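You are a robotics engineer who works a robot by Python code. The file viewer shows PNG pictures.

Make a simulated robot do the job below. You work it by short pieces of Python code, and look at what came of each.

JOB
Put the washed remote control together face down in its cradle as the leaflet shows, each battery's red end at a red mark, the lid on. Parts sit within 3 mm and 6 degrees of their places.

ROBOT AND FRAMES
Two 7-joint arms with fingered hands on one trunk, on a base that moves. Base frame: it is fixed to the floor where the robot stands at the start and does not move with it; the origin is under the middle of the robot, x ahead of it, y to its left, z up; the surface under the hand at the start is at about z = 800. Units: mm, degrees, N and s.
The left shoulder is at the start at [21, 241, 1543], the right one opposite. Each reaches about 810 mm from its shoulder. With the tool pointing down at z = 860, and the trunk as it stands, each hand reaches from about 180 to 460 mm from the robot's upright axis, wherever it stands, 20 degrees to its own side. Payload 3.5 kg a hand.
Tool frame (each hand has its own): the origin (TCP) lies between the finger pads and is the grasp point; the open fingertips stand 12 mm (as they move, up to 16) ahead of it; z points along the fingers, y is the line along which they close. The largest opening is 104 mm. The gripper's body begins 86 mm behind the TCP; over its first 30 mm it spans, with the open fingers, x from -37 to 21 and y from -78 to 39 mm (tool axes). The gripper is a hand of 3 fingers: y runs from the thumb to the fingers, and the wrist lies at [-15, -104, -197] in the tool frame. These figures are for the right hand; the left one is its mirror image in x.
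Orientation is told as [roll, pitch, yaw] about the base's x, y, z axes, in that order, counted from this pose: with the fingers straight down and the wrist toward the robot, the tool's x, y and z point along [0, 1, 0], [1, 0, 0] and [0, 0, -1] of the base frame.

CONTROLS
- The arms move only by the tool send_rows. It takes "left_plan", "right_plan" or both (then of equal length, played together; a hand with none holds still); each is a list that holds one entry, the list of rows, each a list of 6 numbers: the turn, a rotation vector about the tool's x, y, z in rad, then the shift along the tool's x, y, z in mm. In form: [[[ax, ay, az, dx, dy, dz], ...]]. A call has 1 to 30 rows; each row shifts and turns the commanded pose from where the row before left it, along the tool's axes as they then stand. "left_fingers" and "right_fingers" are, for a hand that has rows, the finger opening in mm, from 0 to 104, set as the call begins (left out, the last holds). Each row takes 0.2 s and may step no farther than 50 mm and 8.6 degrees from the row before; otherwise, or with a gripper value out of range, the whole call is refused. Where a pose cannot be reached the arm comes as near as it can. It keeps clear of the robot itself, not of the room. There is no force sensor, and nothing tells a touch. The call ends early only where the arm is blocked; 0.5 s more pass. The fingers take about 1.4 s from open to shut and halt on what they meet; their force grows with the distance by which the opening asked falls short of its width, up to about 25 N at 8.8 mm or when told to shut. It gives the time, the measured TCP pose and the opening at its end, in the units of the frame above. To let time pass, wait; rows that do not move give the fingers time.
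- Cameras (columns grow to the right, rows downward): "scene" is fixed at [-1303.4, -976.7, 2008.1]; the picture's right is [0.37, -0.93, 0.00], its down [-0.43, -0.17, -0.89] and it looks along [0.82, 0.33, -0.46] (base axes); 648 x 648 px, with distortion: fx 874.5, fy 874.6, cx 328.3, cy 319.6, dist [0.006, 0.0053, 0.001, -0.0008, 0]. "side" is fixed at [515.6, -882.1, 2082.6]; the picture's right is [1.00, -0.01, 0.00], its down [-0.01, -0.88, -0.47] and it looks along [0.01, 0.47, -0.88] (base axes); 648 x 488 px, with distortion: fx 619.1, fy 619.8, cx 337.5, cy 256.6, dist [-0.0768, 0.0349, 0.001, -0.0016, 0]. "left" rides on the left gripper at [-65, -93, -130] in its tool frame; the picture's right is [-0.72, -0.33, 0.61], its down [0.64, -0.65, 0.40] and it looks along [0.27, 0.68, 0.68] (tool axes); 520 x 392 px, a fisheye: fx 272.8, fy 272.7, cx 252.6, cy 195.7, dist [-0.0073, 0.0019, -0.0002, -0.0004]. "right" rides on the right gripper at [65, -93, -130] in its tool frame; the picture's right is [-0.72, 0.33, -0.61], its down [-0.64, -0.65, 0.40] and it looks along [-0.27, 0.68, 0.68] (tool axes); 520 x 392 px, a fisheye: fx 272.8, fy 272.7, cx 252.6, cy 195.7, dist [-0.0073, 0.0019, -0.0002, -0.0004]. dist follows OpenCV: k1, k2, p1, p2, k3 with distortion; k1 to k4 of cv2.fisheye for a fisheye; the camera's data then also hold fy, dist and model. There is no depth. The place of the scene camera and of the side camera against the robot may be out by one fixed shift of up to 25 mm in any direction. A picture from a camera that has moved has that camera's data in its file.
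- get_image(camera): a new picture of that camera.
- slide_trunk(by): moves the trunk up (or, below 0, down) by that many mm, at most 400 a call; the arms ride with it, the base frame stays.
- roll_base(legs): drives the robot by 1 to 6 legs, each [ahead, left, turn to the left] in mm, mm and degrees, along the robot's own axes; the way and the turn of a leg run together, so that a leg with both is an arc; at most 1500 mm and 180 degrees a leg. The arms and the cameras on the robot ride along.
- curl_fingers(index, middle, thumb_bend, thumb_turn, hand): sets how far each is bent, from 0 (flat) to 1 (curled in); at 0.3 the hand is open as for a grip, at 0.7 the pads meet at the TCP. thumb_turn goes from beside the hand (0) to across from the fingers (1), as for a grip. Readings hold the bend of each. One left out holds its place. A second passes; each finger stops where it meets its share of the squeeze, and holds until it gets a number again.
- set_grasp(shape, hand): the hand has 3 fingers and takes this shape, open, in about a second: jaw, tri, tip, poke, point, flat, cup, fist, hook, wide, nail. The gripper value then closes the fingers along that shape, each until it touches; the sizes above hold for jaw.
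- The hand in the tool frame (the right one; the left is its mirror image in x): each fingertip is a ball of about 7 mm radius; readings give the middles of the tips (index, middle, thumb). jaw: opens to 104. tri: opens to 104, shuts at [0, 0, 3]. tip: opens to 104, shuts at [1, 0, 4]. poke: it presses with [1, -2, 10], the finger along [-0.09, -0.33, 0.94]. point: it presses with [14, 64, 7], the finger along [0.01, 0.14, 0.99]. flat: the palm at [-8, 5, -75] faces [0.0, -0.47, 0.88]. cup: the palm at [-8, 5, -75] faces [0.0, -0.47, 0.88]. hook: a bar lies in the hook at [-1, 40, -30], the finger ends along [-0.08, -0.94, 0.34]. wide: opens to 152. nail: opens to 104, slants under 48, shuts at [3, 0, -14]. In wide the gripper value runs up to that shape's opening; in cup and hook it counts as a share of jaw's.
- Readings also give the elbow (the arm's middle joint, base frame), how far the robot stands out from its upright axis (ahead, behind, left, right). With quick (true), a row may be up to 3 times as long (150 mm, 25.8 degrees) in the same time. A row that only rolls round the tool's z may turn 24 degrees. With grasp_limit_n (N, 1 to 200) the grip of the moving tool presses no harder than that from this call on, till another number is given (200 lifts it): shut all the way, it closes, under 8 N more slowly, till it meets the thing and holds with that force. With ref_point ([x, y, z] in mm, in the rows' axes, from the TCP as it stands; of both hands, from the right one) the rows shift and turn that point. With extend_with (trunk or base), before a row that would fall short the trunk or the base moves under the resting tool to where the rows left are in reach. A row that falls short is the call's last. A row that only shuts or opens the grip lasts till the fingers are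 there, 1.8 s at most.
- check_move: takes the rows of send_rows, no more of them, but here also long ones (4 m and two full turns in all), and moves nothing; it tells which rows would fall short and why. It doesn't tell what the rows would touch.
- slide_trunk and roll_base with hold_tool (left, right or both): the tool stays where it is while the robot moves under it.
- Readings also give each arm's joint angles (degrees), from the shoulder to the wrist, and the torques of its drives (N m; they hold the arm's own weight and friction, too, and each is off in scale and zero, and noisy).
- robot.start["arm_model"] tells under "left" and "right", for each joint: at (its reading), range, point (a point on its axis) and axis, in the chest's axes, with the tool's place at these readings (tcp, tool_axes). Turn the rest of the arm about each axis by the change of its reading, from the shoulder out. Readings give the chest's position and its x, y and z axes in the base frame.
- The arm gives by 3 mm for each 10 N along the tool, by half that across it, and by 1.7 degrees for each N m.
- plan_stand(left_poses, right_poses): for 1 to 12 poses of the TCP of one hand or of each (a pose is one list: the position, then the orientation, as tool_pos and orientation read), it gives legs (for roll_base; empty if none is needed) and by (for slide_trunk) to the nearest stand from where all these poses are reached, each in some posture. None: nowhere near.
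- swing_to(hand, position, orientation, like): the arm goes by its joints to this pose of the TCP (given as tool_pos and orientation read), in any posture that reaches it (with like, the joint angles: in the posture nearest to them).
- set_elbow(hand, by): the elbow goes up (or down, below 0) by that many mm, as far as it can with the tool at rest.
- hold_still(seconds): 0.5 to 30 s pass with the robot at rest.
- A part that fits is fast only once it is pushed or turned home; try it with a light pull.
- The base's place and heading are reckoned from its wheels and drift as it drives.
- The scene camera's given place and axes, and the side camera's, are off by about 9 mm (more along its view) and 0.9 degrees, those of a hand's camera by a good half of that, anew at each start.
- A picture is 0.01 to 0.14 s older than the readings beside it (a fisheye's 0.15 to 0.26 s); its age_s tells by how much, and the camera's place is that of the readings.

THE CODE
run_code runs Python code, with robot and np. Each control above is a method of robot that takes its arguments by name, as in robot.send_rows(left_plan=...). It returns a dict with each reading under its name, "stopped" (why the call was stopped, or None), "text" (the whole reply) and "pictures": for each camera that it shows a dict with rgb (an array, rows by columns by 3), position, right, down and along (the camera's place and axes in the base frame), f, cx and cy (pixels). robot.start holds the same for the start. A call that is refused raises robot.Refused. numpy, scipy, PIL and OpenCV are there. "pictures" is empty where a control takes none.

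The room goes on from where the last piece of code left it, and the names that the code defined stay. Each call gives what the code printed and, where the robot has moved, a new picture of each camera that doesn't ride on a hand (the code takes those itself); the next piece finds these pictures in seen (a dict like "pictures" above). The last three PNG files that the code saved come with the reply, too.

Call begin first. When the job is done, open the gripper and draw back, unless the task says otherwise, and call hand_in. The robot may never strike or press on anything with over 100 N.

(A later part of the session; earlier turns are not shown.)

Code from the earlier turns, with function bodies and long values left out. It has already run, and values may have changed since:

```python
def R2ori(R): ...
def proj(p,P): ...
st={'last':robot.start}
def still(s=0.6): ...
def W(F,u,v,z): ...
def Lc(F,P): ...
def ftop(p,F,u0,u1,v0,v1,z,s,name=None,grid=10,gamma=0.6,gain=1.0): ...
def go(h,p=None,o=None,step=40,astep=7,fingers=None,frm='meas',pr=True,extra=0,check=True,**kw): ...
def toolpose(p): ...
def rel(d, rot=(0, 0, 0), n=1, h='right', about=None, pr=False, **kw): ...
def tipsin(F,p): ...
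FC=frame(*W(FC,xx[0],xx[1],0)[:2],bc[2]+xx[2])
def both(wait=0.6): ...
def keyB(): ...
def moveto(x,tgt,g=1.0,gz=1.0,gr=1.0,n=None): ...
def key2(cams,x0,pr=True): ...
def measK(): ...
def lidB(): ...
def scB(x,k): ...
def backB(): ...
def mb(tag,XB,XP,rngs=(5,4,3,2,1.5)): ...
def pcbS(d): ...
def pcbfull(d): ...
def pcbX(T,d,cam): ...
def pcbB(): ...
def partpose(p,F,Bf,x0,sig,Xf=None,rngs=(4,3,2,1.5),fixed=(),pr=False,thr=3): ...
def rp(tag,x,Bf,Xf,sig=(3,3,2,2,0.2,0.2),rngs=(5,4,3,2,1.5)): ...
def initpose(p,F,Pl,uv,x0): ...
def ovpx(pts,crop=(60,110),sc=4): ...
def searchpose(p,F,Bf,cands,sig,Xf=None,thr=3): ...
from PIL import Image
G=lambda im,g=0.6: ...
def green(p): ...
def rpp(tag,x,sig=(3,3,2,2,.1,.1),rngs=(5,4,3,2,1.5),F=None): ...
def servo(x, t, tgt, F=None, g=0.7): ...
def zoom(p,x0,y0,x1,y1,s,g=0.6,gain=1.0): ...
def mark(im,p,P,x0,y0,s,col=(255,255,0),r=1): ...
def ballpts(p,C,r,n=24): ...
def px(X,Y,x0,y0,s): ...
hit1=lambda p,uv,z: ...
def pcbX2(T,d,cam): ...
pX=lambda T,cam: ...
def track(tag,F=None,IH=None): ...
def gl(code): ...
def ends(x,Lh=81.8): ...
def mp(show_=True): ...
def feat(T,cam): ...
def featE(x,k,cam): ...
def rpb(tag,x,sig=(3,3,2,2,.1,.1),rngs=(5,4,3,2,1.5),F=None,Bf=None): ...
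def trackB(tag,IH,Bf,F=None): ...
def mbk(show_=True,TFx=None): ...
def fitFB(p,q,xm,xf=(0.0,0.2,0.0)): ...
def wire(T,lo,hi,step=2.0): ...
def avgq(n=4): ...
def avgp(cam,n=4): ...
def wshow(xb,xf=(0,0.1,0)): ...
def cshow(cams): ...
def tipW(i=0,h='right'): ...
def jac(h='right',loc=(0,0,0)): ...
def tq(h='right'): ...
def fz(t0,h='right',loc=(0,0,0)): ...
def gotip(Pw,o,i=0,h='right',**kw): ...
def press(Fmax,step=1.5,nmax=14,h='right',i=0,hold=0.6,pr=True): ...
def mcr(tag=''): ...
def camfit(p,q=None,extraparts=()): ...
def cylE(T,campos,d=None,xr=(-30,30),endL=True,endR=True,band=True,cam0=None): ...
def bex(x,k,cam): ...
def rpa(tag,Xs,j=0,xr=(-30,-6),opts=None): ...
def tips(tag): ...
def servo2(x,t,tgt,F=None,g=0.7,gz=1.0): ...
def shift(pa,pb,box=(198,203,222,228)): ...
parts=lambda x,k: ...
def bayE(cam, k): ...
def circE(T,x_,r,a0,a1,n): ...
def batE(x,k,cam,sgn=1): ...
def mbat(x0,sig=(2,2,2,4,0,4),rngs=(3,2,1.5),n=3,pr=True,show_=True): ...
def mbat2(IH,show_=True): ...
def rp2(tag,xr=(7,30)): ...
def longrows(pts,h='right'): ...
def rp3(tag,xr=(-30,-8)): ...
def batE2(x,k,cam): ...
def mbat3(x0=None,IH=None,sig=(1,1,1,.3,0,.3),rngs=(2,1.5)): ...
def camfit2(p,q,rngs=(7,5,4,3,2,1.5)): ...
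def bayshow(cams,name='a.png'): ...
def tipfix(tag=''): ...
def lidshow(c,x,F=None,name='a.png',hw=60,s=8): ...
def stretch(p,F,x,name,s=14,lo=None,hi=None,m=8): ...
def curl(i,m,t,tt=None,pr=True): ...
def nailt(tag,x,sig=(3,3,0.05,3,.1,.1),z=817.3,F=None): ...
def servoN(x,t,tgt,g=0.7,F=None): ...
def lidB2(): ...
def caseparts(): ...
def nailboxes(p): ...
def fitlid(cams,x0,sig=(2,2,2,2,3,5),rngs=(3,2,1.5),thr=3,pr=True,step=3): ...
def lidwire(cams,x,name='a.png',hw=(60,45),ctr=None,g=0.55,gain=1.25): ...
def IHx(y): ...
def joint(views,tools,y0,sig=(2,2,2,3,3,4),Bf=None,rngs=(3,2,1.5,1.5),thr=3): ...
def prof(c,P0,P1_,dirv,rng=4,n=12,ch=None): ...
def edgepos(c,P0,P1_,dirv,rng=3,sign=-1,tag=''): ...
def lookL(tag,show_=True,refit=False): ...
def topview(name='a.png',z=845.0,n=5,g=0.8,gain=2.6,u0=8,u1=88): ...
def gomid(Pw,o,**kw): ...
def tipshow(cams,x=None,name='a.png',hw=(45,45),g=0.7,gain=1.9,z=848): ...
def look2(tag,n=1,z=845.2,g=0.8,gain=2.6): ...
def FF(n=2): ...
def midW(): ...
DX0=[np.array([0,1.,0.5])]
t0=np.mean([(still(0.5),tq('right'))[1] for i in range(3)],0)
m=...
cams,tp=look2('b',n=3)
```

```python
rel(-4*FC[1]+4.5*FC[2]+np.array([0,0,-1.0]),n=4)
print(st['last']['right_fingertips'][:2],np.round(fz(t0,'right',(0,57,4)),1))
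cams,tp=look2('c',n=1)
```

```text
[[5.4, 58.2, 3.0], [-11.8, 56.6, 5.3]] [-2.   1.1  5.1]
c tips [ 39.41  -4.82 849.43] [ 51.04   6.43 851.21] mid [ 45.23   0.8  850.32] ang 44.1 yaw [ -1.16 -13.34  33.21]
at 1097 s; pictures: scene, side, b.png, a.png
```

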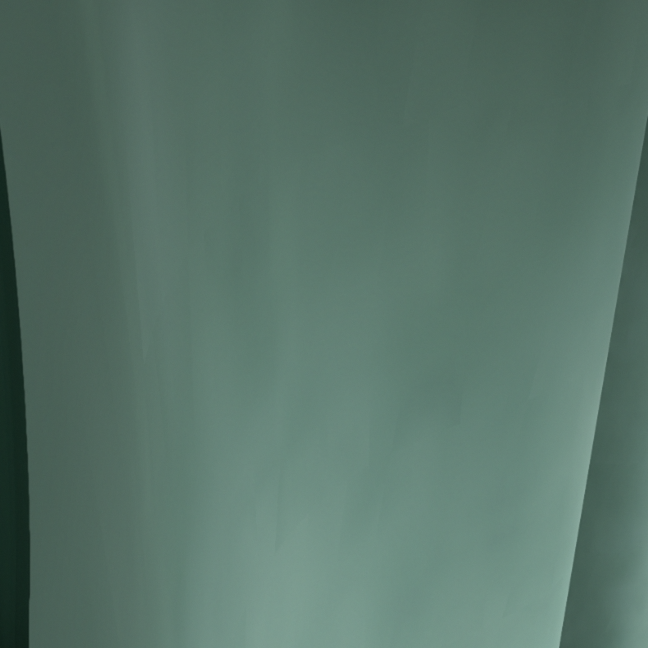

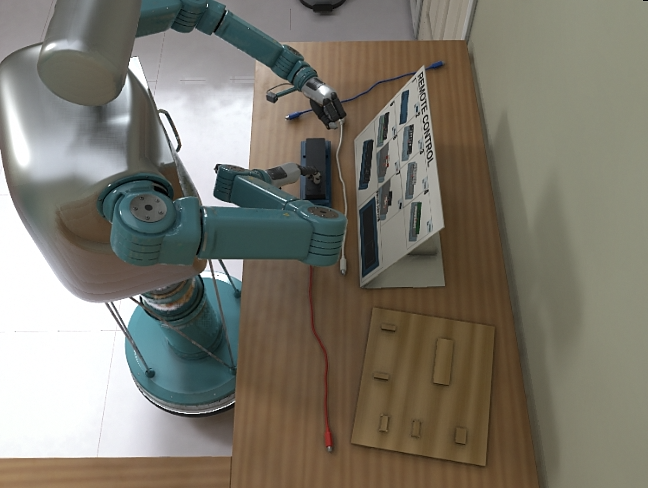

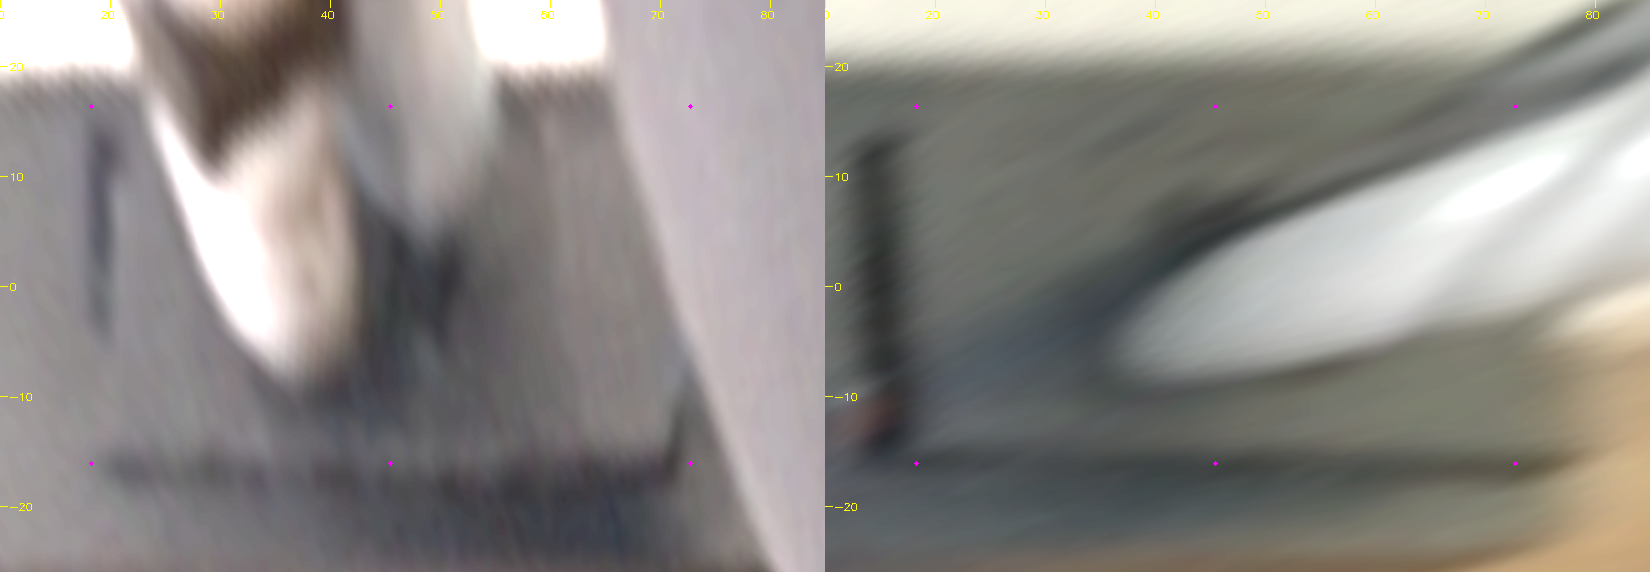

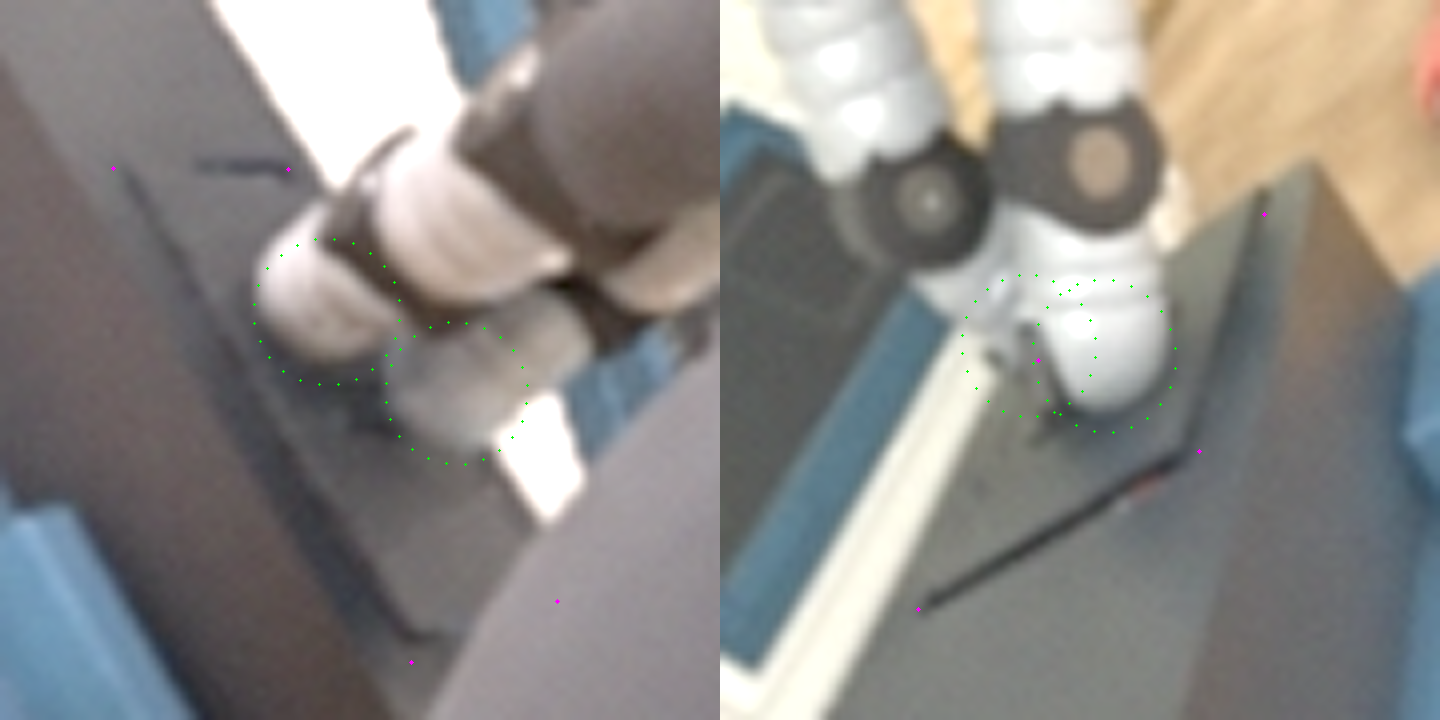

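```python
rel(-1.0*FC[1]+2.0*FC[2]+np.array([0,0,-0.3]),n=3)
print(st['last']['right_fingertips'][:2],np.round(fz(t0,'right',(0,57,4)),1))
cams,tp=look2('d',n=1)
```

```text
[[7.0, 54.7, 4.9], [-11.1, 57.4, 1.8]] [-1.2 -1.4  6.7]
d tips [ 41.46  -5.33 849.47] [ 50.48   8.06 851.29] mid [ 45.97   1.36 850.38] ang 56.0 yaw [ -1.   -13.97  33.36]
at 1099 s; pictures: scene, side, b.png, a.png
```

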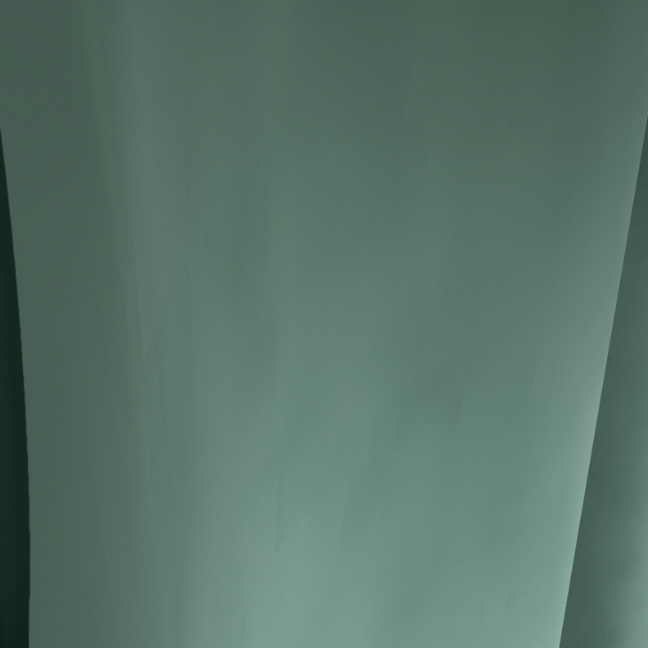

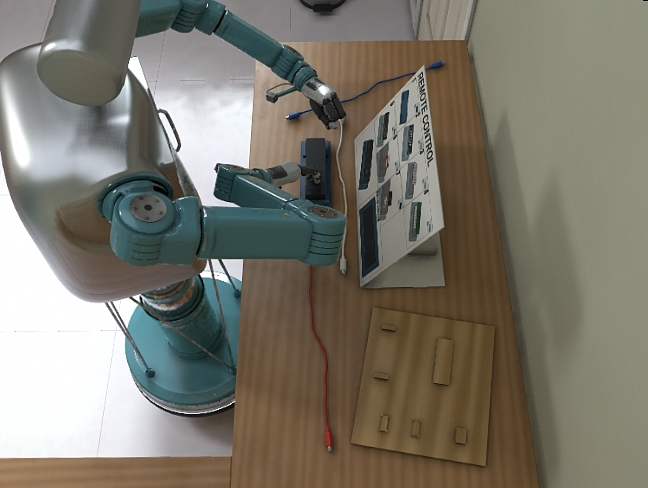

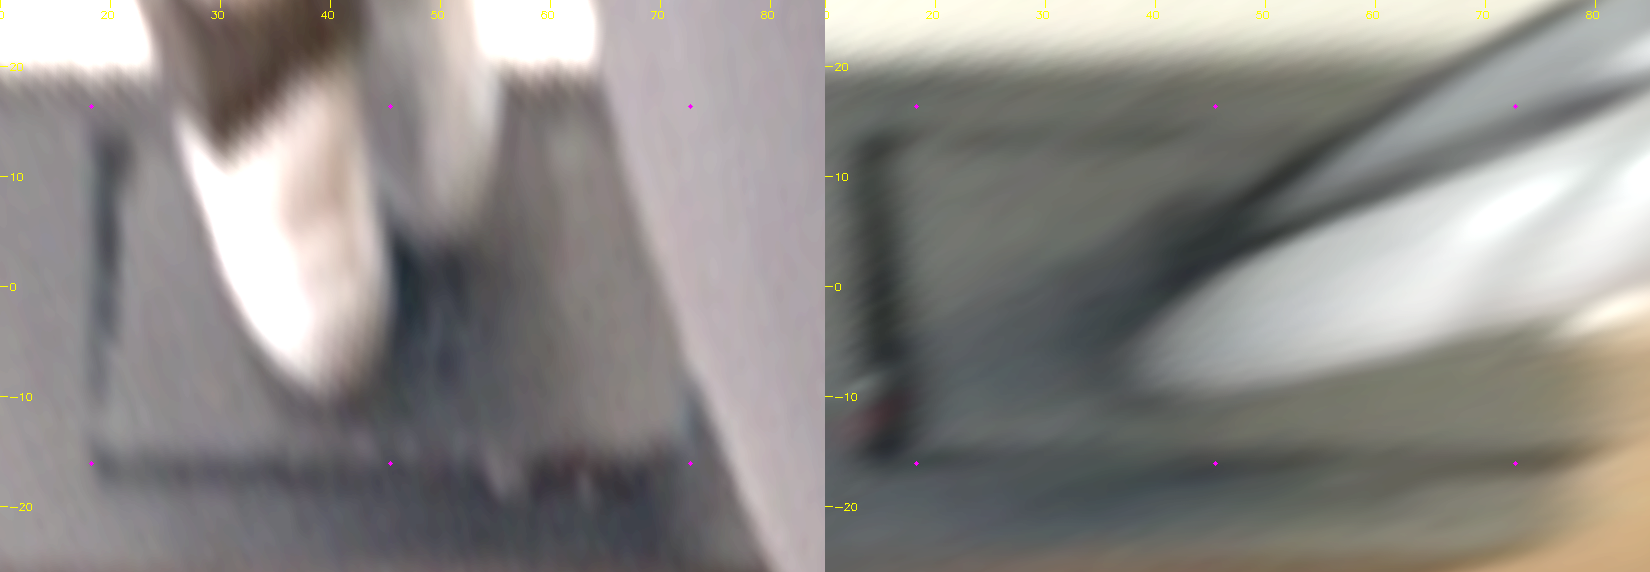

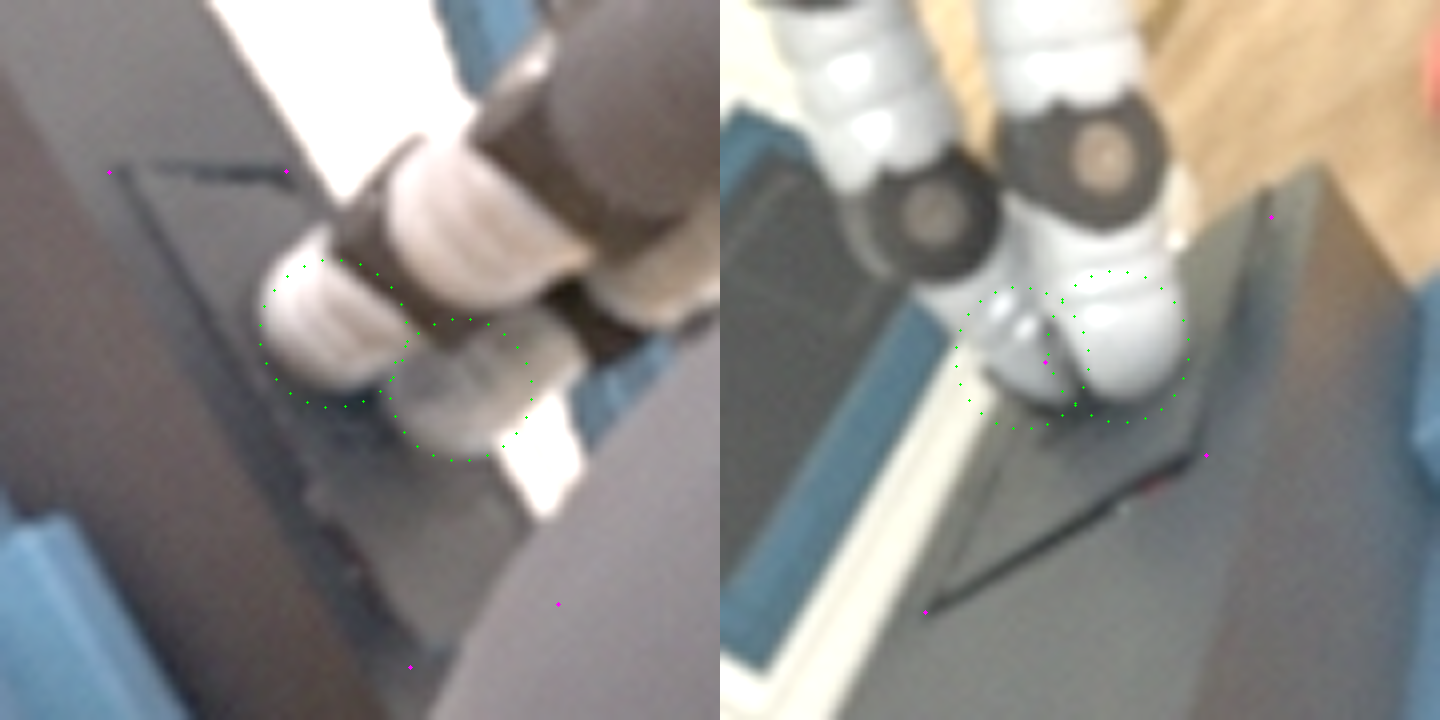

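```python
rel([0.8,0.6,14],n=1);rel([0,0,16],n=2)
def overhead():
    global DX0
    go('right',[475,-40,880],[0,10,20],step=15,astep=4,pr=False);still(0.6)
    DX0=[np.zeros(3)]
    return topview(z=843.9,n=6)
pa3,qa3=overhead()
```

```text
at 1103 s; pictures: scene, side, a.png, b.png
```

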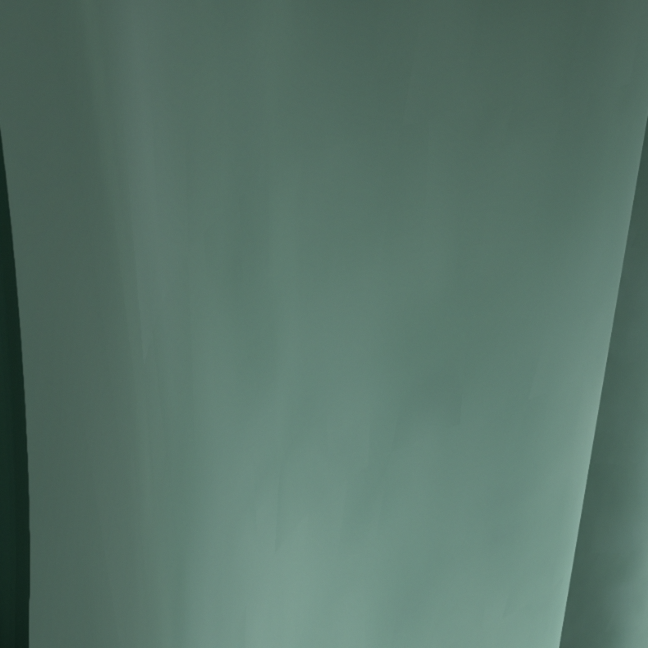

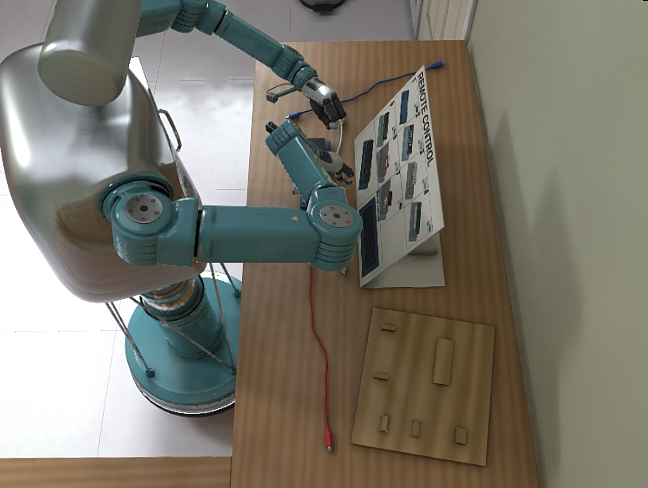

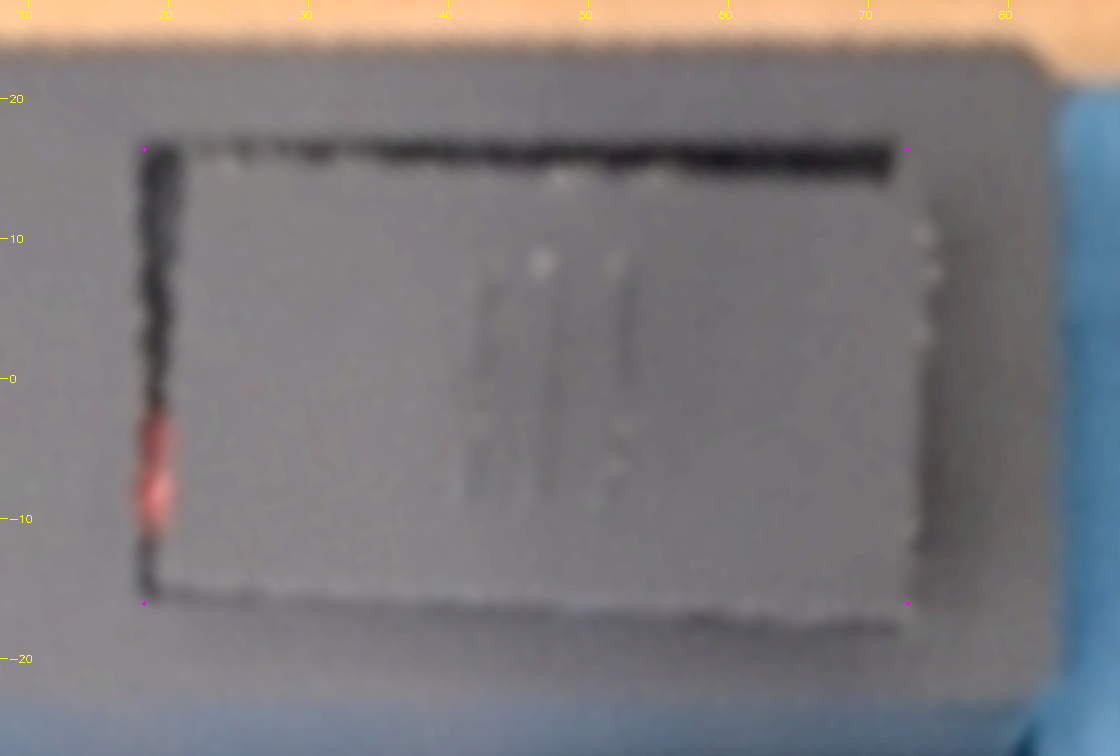

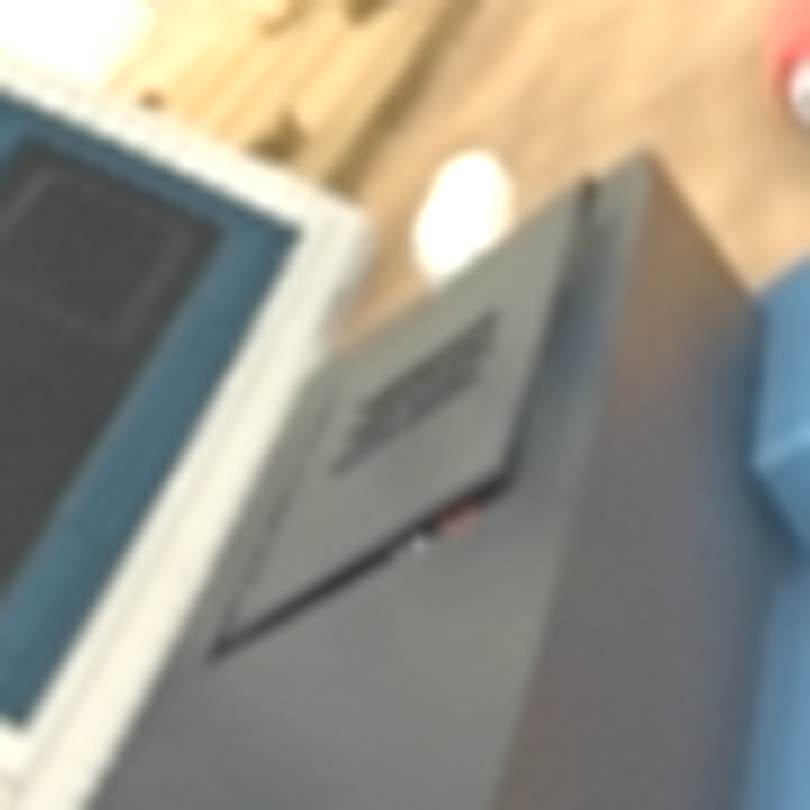

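```python
curl(0.31,1.0,0.31);still(1.0);print(st['last']['right_fingertips'])
oN=[0,2,20]
gotip(W(FC,68,-27,872),oN,step=15,astep=4);still(0.5)
gotip(W(FC,68,-27,858),oN,step=6);still(0.6);print(st['last']['right_joint angles'])
def look3(tag,n=2,ctr=(64,-16,848),hw=(36,24),g=0.7,gain=1.8,extra=None):
    global DX0
    p,q=both();cams=camfit2(p,q);DX0=[cams[0]['position']-p['position']];tp=tipsin(FC,cams[0])
    if n>1:cams=[avgp(cams[0],n),dict(cams[1],rgb=avgq(n)['rgb'])]
    print(tag,'tip',tp[0],'read',Lc(FC,tipW(0)),st['last']['right_fingertips'][0],'ori',R2ori(toolpose(cams[0])[1]))
    ims=[]
    for c_,h_ in zip(cams,hw):
        uv=proj(c_,W(FC,*ctr)[None])[0].astype(int);box=(uv[0]-h_,uv[1]-h_,uv[0]+h_,uv[1]+h_);s=720//(2*h_)
        im=zoom(c_,*box,s,g,gain);mark(im,c_,ballpts(c_,W(FC,*tp[0]),7),box[0],box[1],s,(0,255,0))
        if extra is not None: mark(im,c_,np.array([W(FC,*a) for a in extra(tp[0])]),box[0],box[1],s,(255,0,255),2)
        ims.append(im)
    Image.fromarray(np.hstack(ims)).save('a.png');return cams,tp
DX0=[np.zeros(3),np.array([0,2,1.]),np.array([-2,0,1.])]
ex=lambda t:[(t[0]-1.5,t[1]+4.2,z_) for z_ in np.arange(843.9,852,2)]
cams,tp=look3('a',extra=ex)
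```

```text
curl (0.31, 1.0, 0.31) [0.33, 0.73, 0.35, 0.98] [[6.0, 54.0, 4.5], [-9.5, 5.9, -5.0], [0.1, -58.1, 2.2]] w 97.7
[[6.0, 54.0, 4.5], [-10.6, -18.6, -37.2], [0.1, -58.1, 2.2]]
right t 1107.4 pos [386.7, -45.8, 879.1] ori [-0.1, 2.2, 19.8] w 98.3 stopped None
right t 1108.8 pos [385.1, -45.3, 864.0] ori [-0.1, 2.3, 19.9] w 98.8 stopped None
[74.5, 12.1, -110.5, 120.8, 28.4, -97.1, 117.4]
  cam 85 [ 1.22  1.46 -1.53]
  cam 85 [ 1.21  1.61 -1.46]
  cam 85 [ 1.14  1.49 -1.48]
a tip [ 66.33 -25.08 856.45] read [ 68.46 -26.93 857.76] [5.7, 55.6, 4.1] ori [-0.15  2.33 19.88]
at 1110 s; pictures: scene, side, a.png
```

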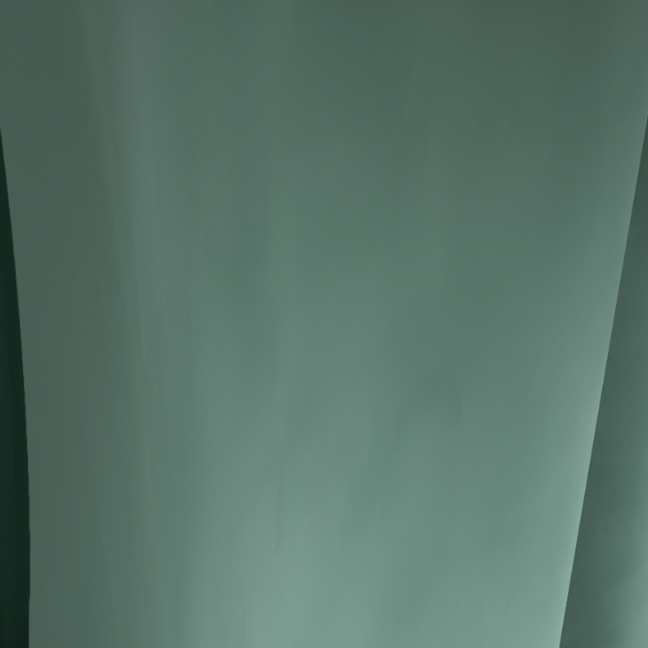

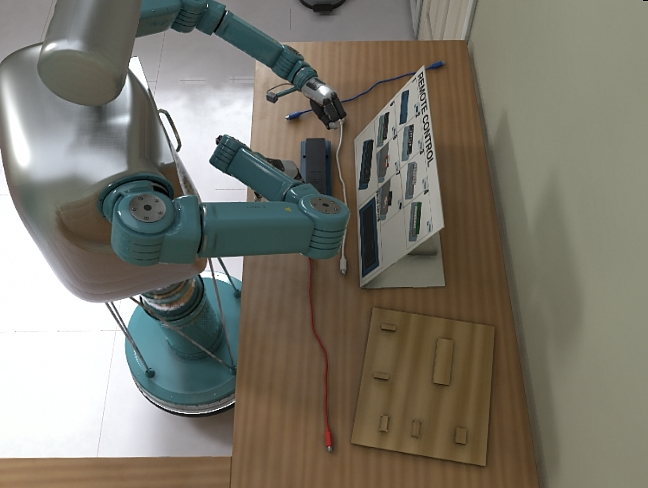

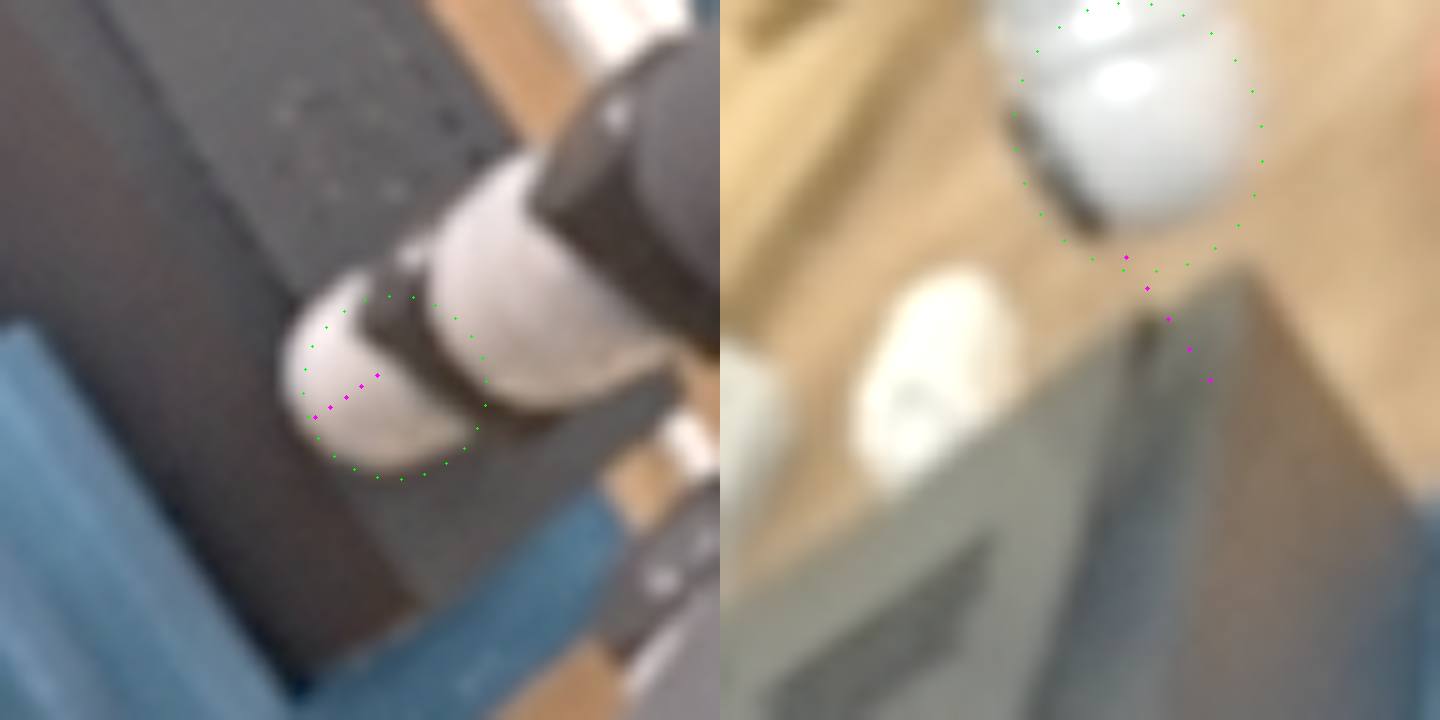

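```python
oN=[0,24,20]
gotip(tipW(0)+np.array([-1,0,0]),oN,step=8,astep=3);still(0.6);print(st['last']['right_joint angles'])
DX0=[np.zeros(3),np.array([0,2,1.]),np.array([-2,0,1.])]
ex=lambda t:[(t[0]-1.0,-20,z_) for z_ in np.arange(843.9,852,2)]
cams,tp=look3('a',extra=ex)
```

```text
right t 1111.9 pos [389.3, -41.5, 884.0] ori [0.0, 23.5, 19.9] w 99.4 stopped None
[77.2, 16.6, -98.7, 112.4, 54.8, -86.8, 100.9]
  cam 77 [-0.01  0.22 -1.54]
  cam 77 [-0.01  0.37 -1.5 ]
  cam 77 [-0.11  0.22 -1.5 ]
a tip [ 66.14 -26.8  856.72] read [ 66.83 -28.34 857.97] [5.7, 55.6, 4.1] ori [-0.01 23.46 19.92]
at 1113 s; pictures: scene, side, a.png
```

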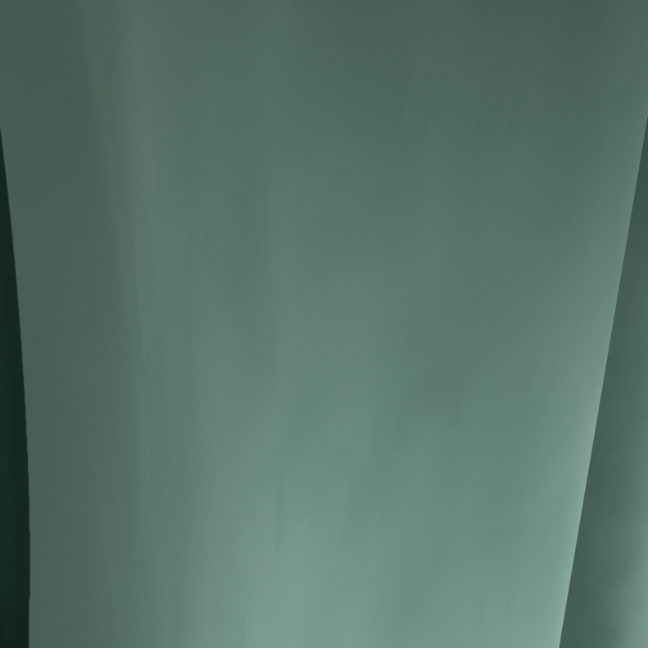

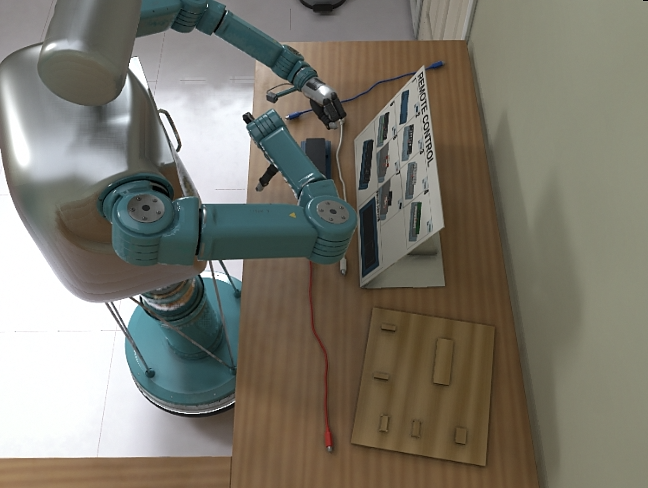

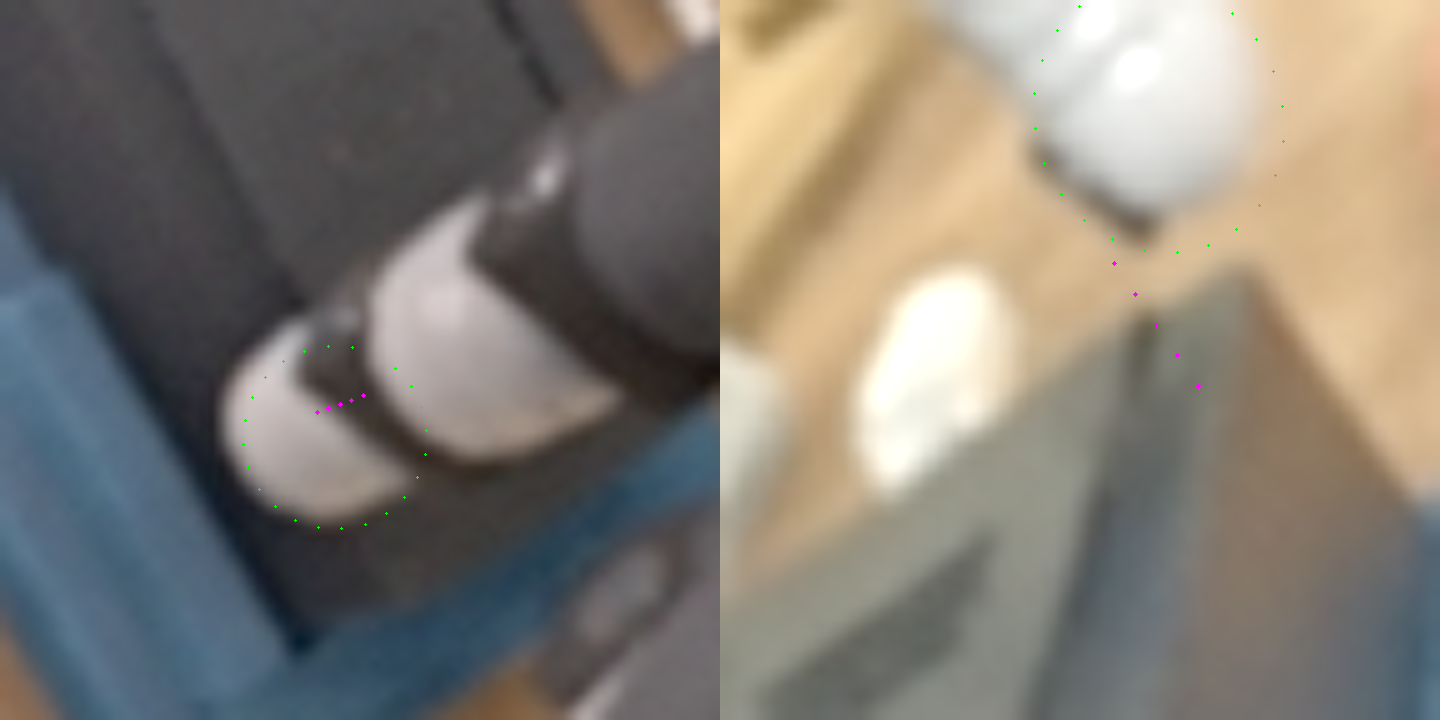

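```python
t0=np.mean([(still(0.5),tq('right'))[1] for i in range(2)],0)
rel([0,0,-6.3],n=4);still(0.6)
ex=lambda t:[(64.5,v_,z_) for z_ in (843.9,845.9) for v_ in (-22,-20,-18,-16)]
cams,tp=look3('a',extra=ex);print(fz(t0,'right',(5,55,4)))
```

```text
a tip [ 65.89 -26.44 850.25] read [ 66.83 -27.04 851.47] [5.7, 55.6, 4.1] ori [ 0.03 23.41 19.92]
[-0.38  0.37  0.28]
at 1116 s; pictures: scene, side, a.png
```

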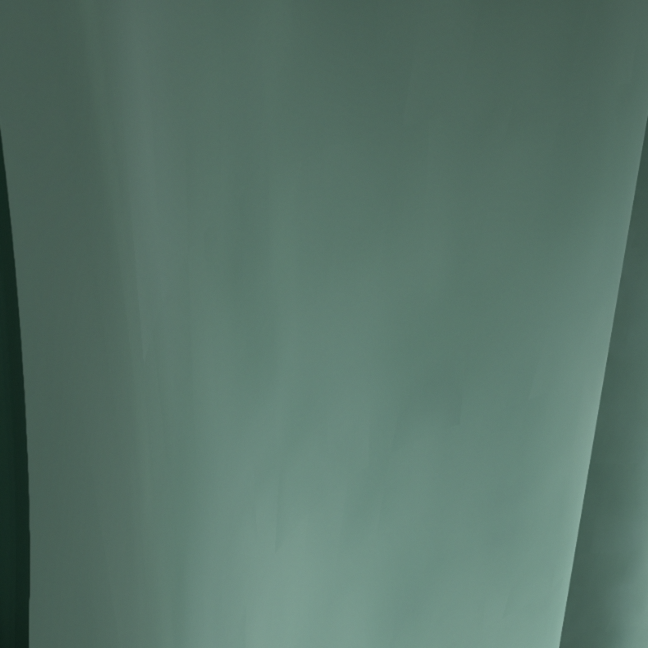

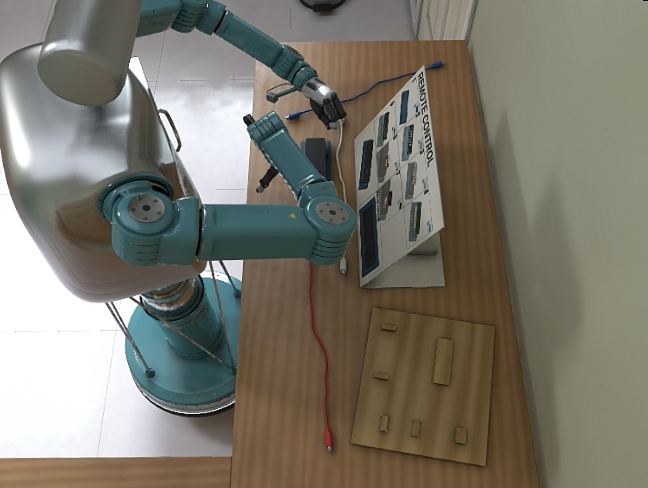

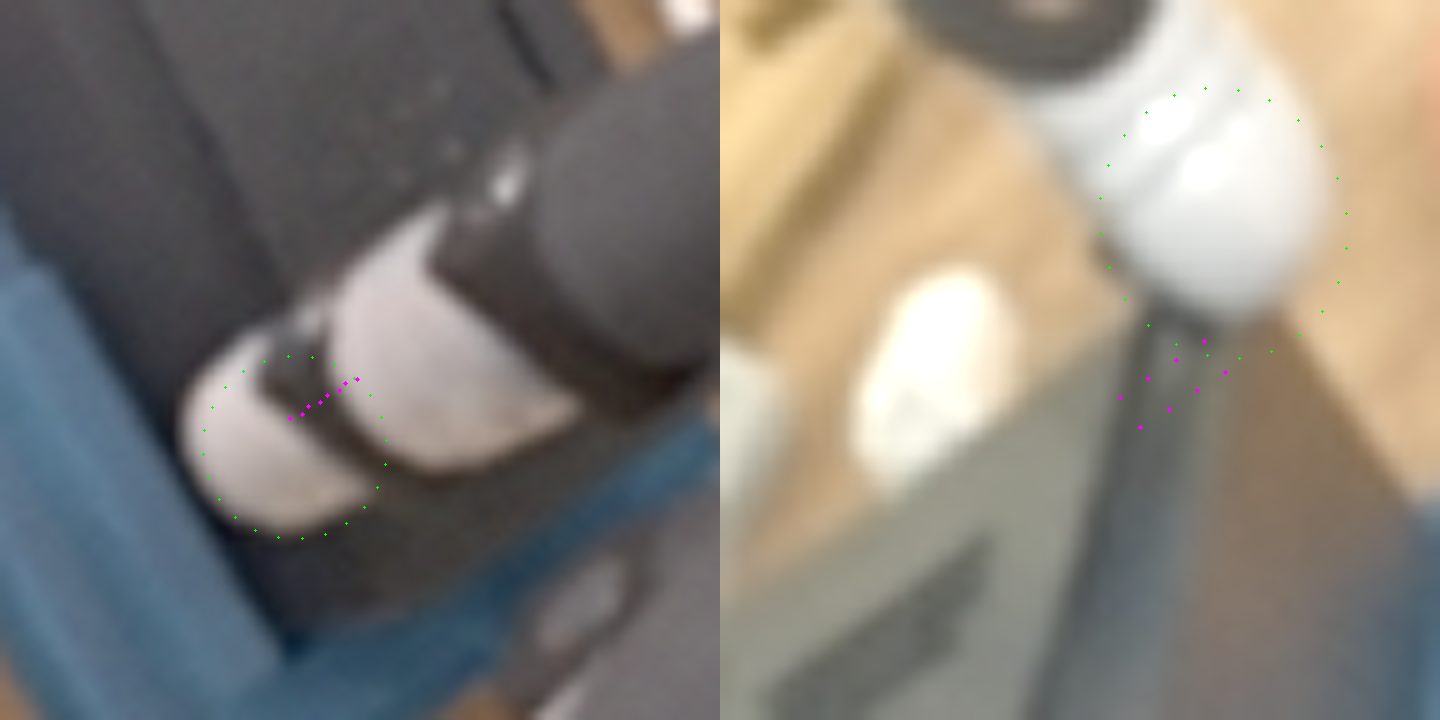

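```python
rel(2.5*FC[2]+np.array([0,0,-1.1]),n=3);still(0.6)
cams,tp=look3('b',extra=ex);print(fz(t0,'right',(5,55,4)))
```

```text
b tip [ 65.95 -23.73 849.16] read [ 67.13 -24.24 849.77] [5.7, 55.6, 4.1] ori [ 0.02 23.47 19.97]
[-0.43 -0.59  0.99]
at 1119 s; pictures: scene, side, a.png
```

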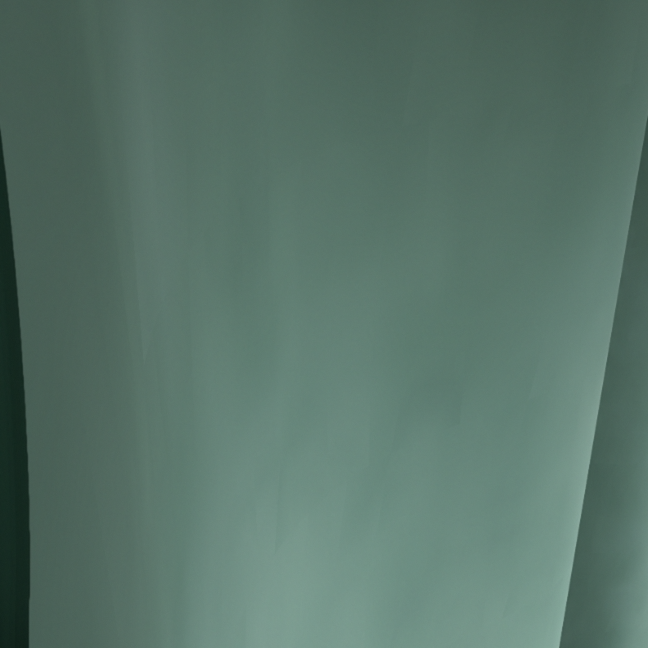

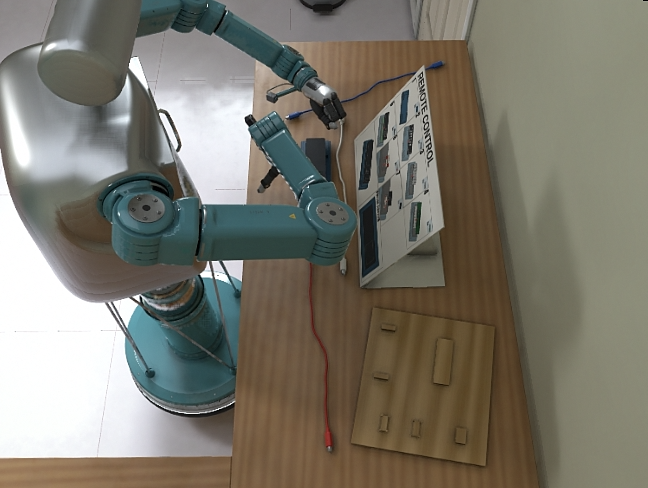

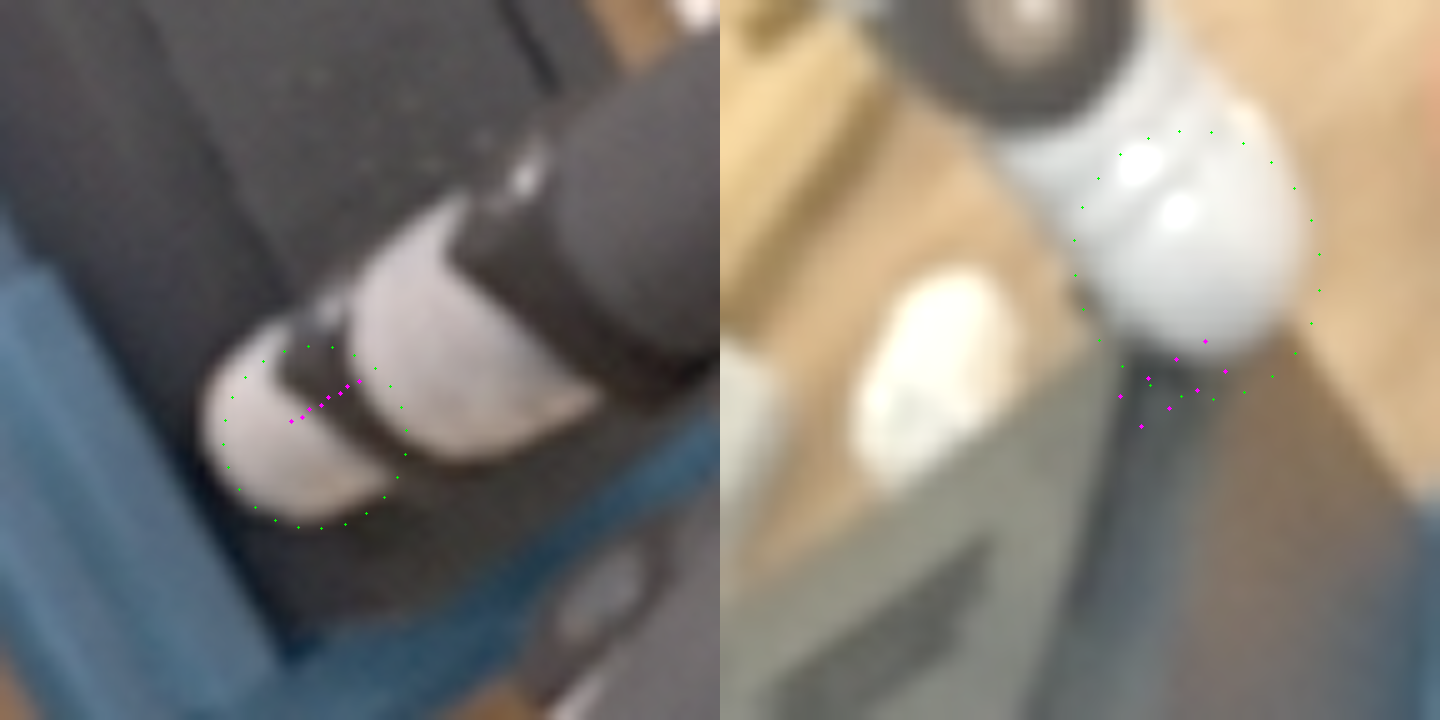

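```python
def tv(c_,s=9): return ftop(c_,FC,12,82,-24,24,843.9,s,None,gamma=0.8,gain=2.6)
ims=[tv(cams[0])]
for k in range(2):
    rel(1.5*FC[2],n=2);still(0.6)
    cams,tp=look3(str(k),extra=ex);print(fz(t0,'right',(5,55,4)));ims.append(tv(cams[0]))
Image.fromarray(np.hstack(ims)).save('b.png')
```

```text
0 tip [ 65.63 -23.01 849.45] read [ 66.34 -23.84 849.97] [5.7, 55.6, 4.1] ori [-0.06 23.49 19.88]
[-0.12  0.11 -0.05]
1 tip [ 65.58 -21.6  849.21] read [ 66.84 -22.24 849.67] [5.7, 55.6, 4.1] ori [ 0.05 23.47 19.97]
[-0.38  0.05  0.5 ]
at 1122 s; pictures: scene, side, a.png, b.png
```

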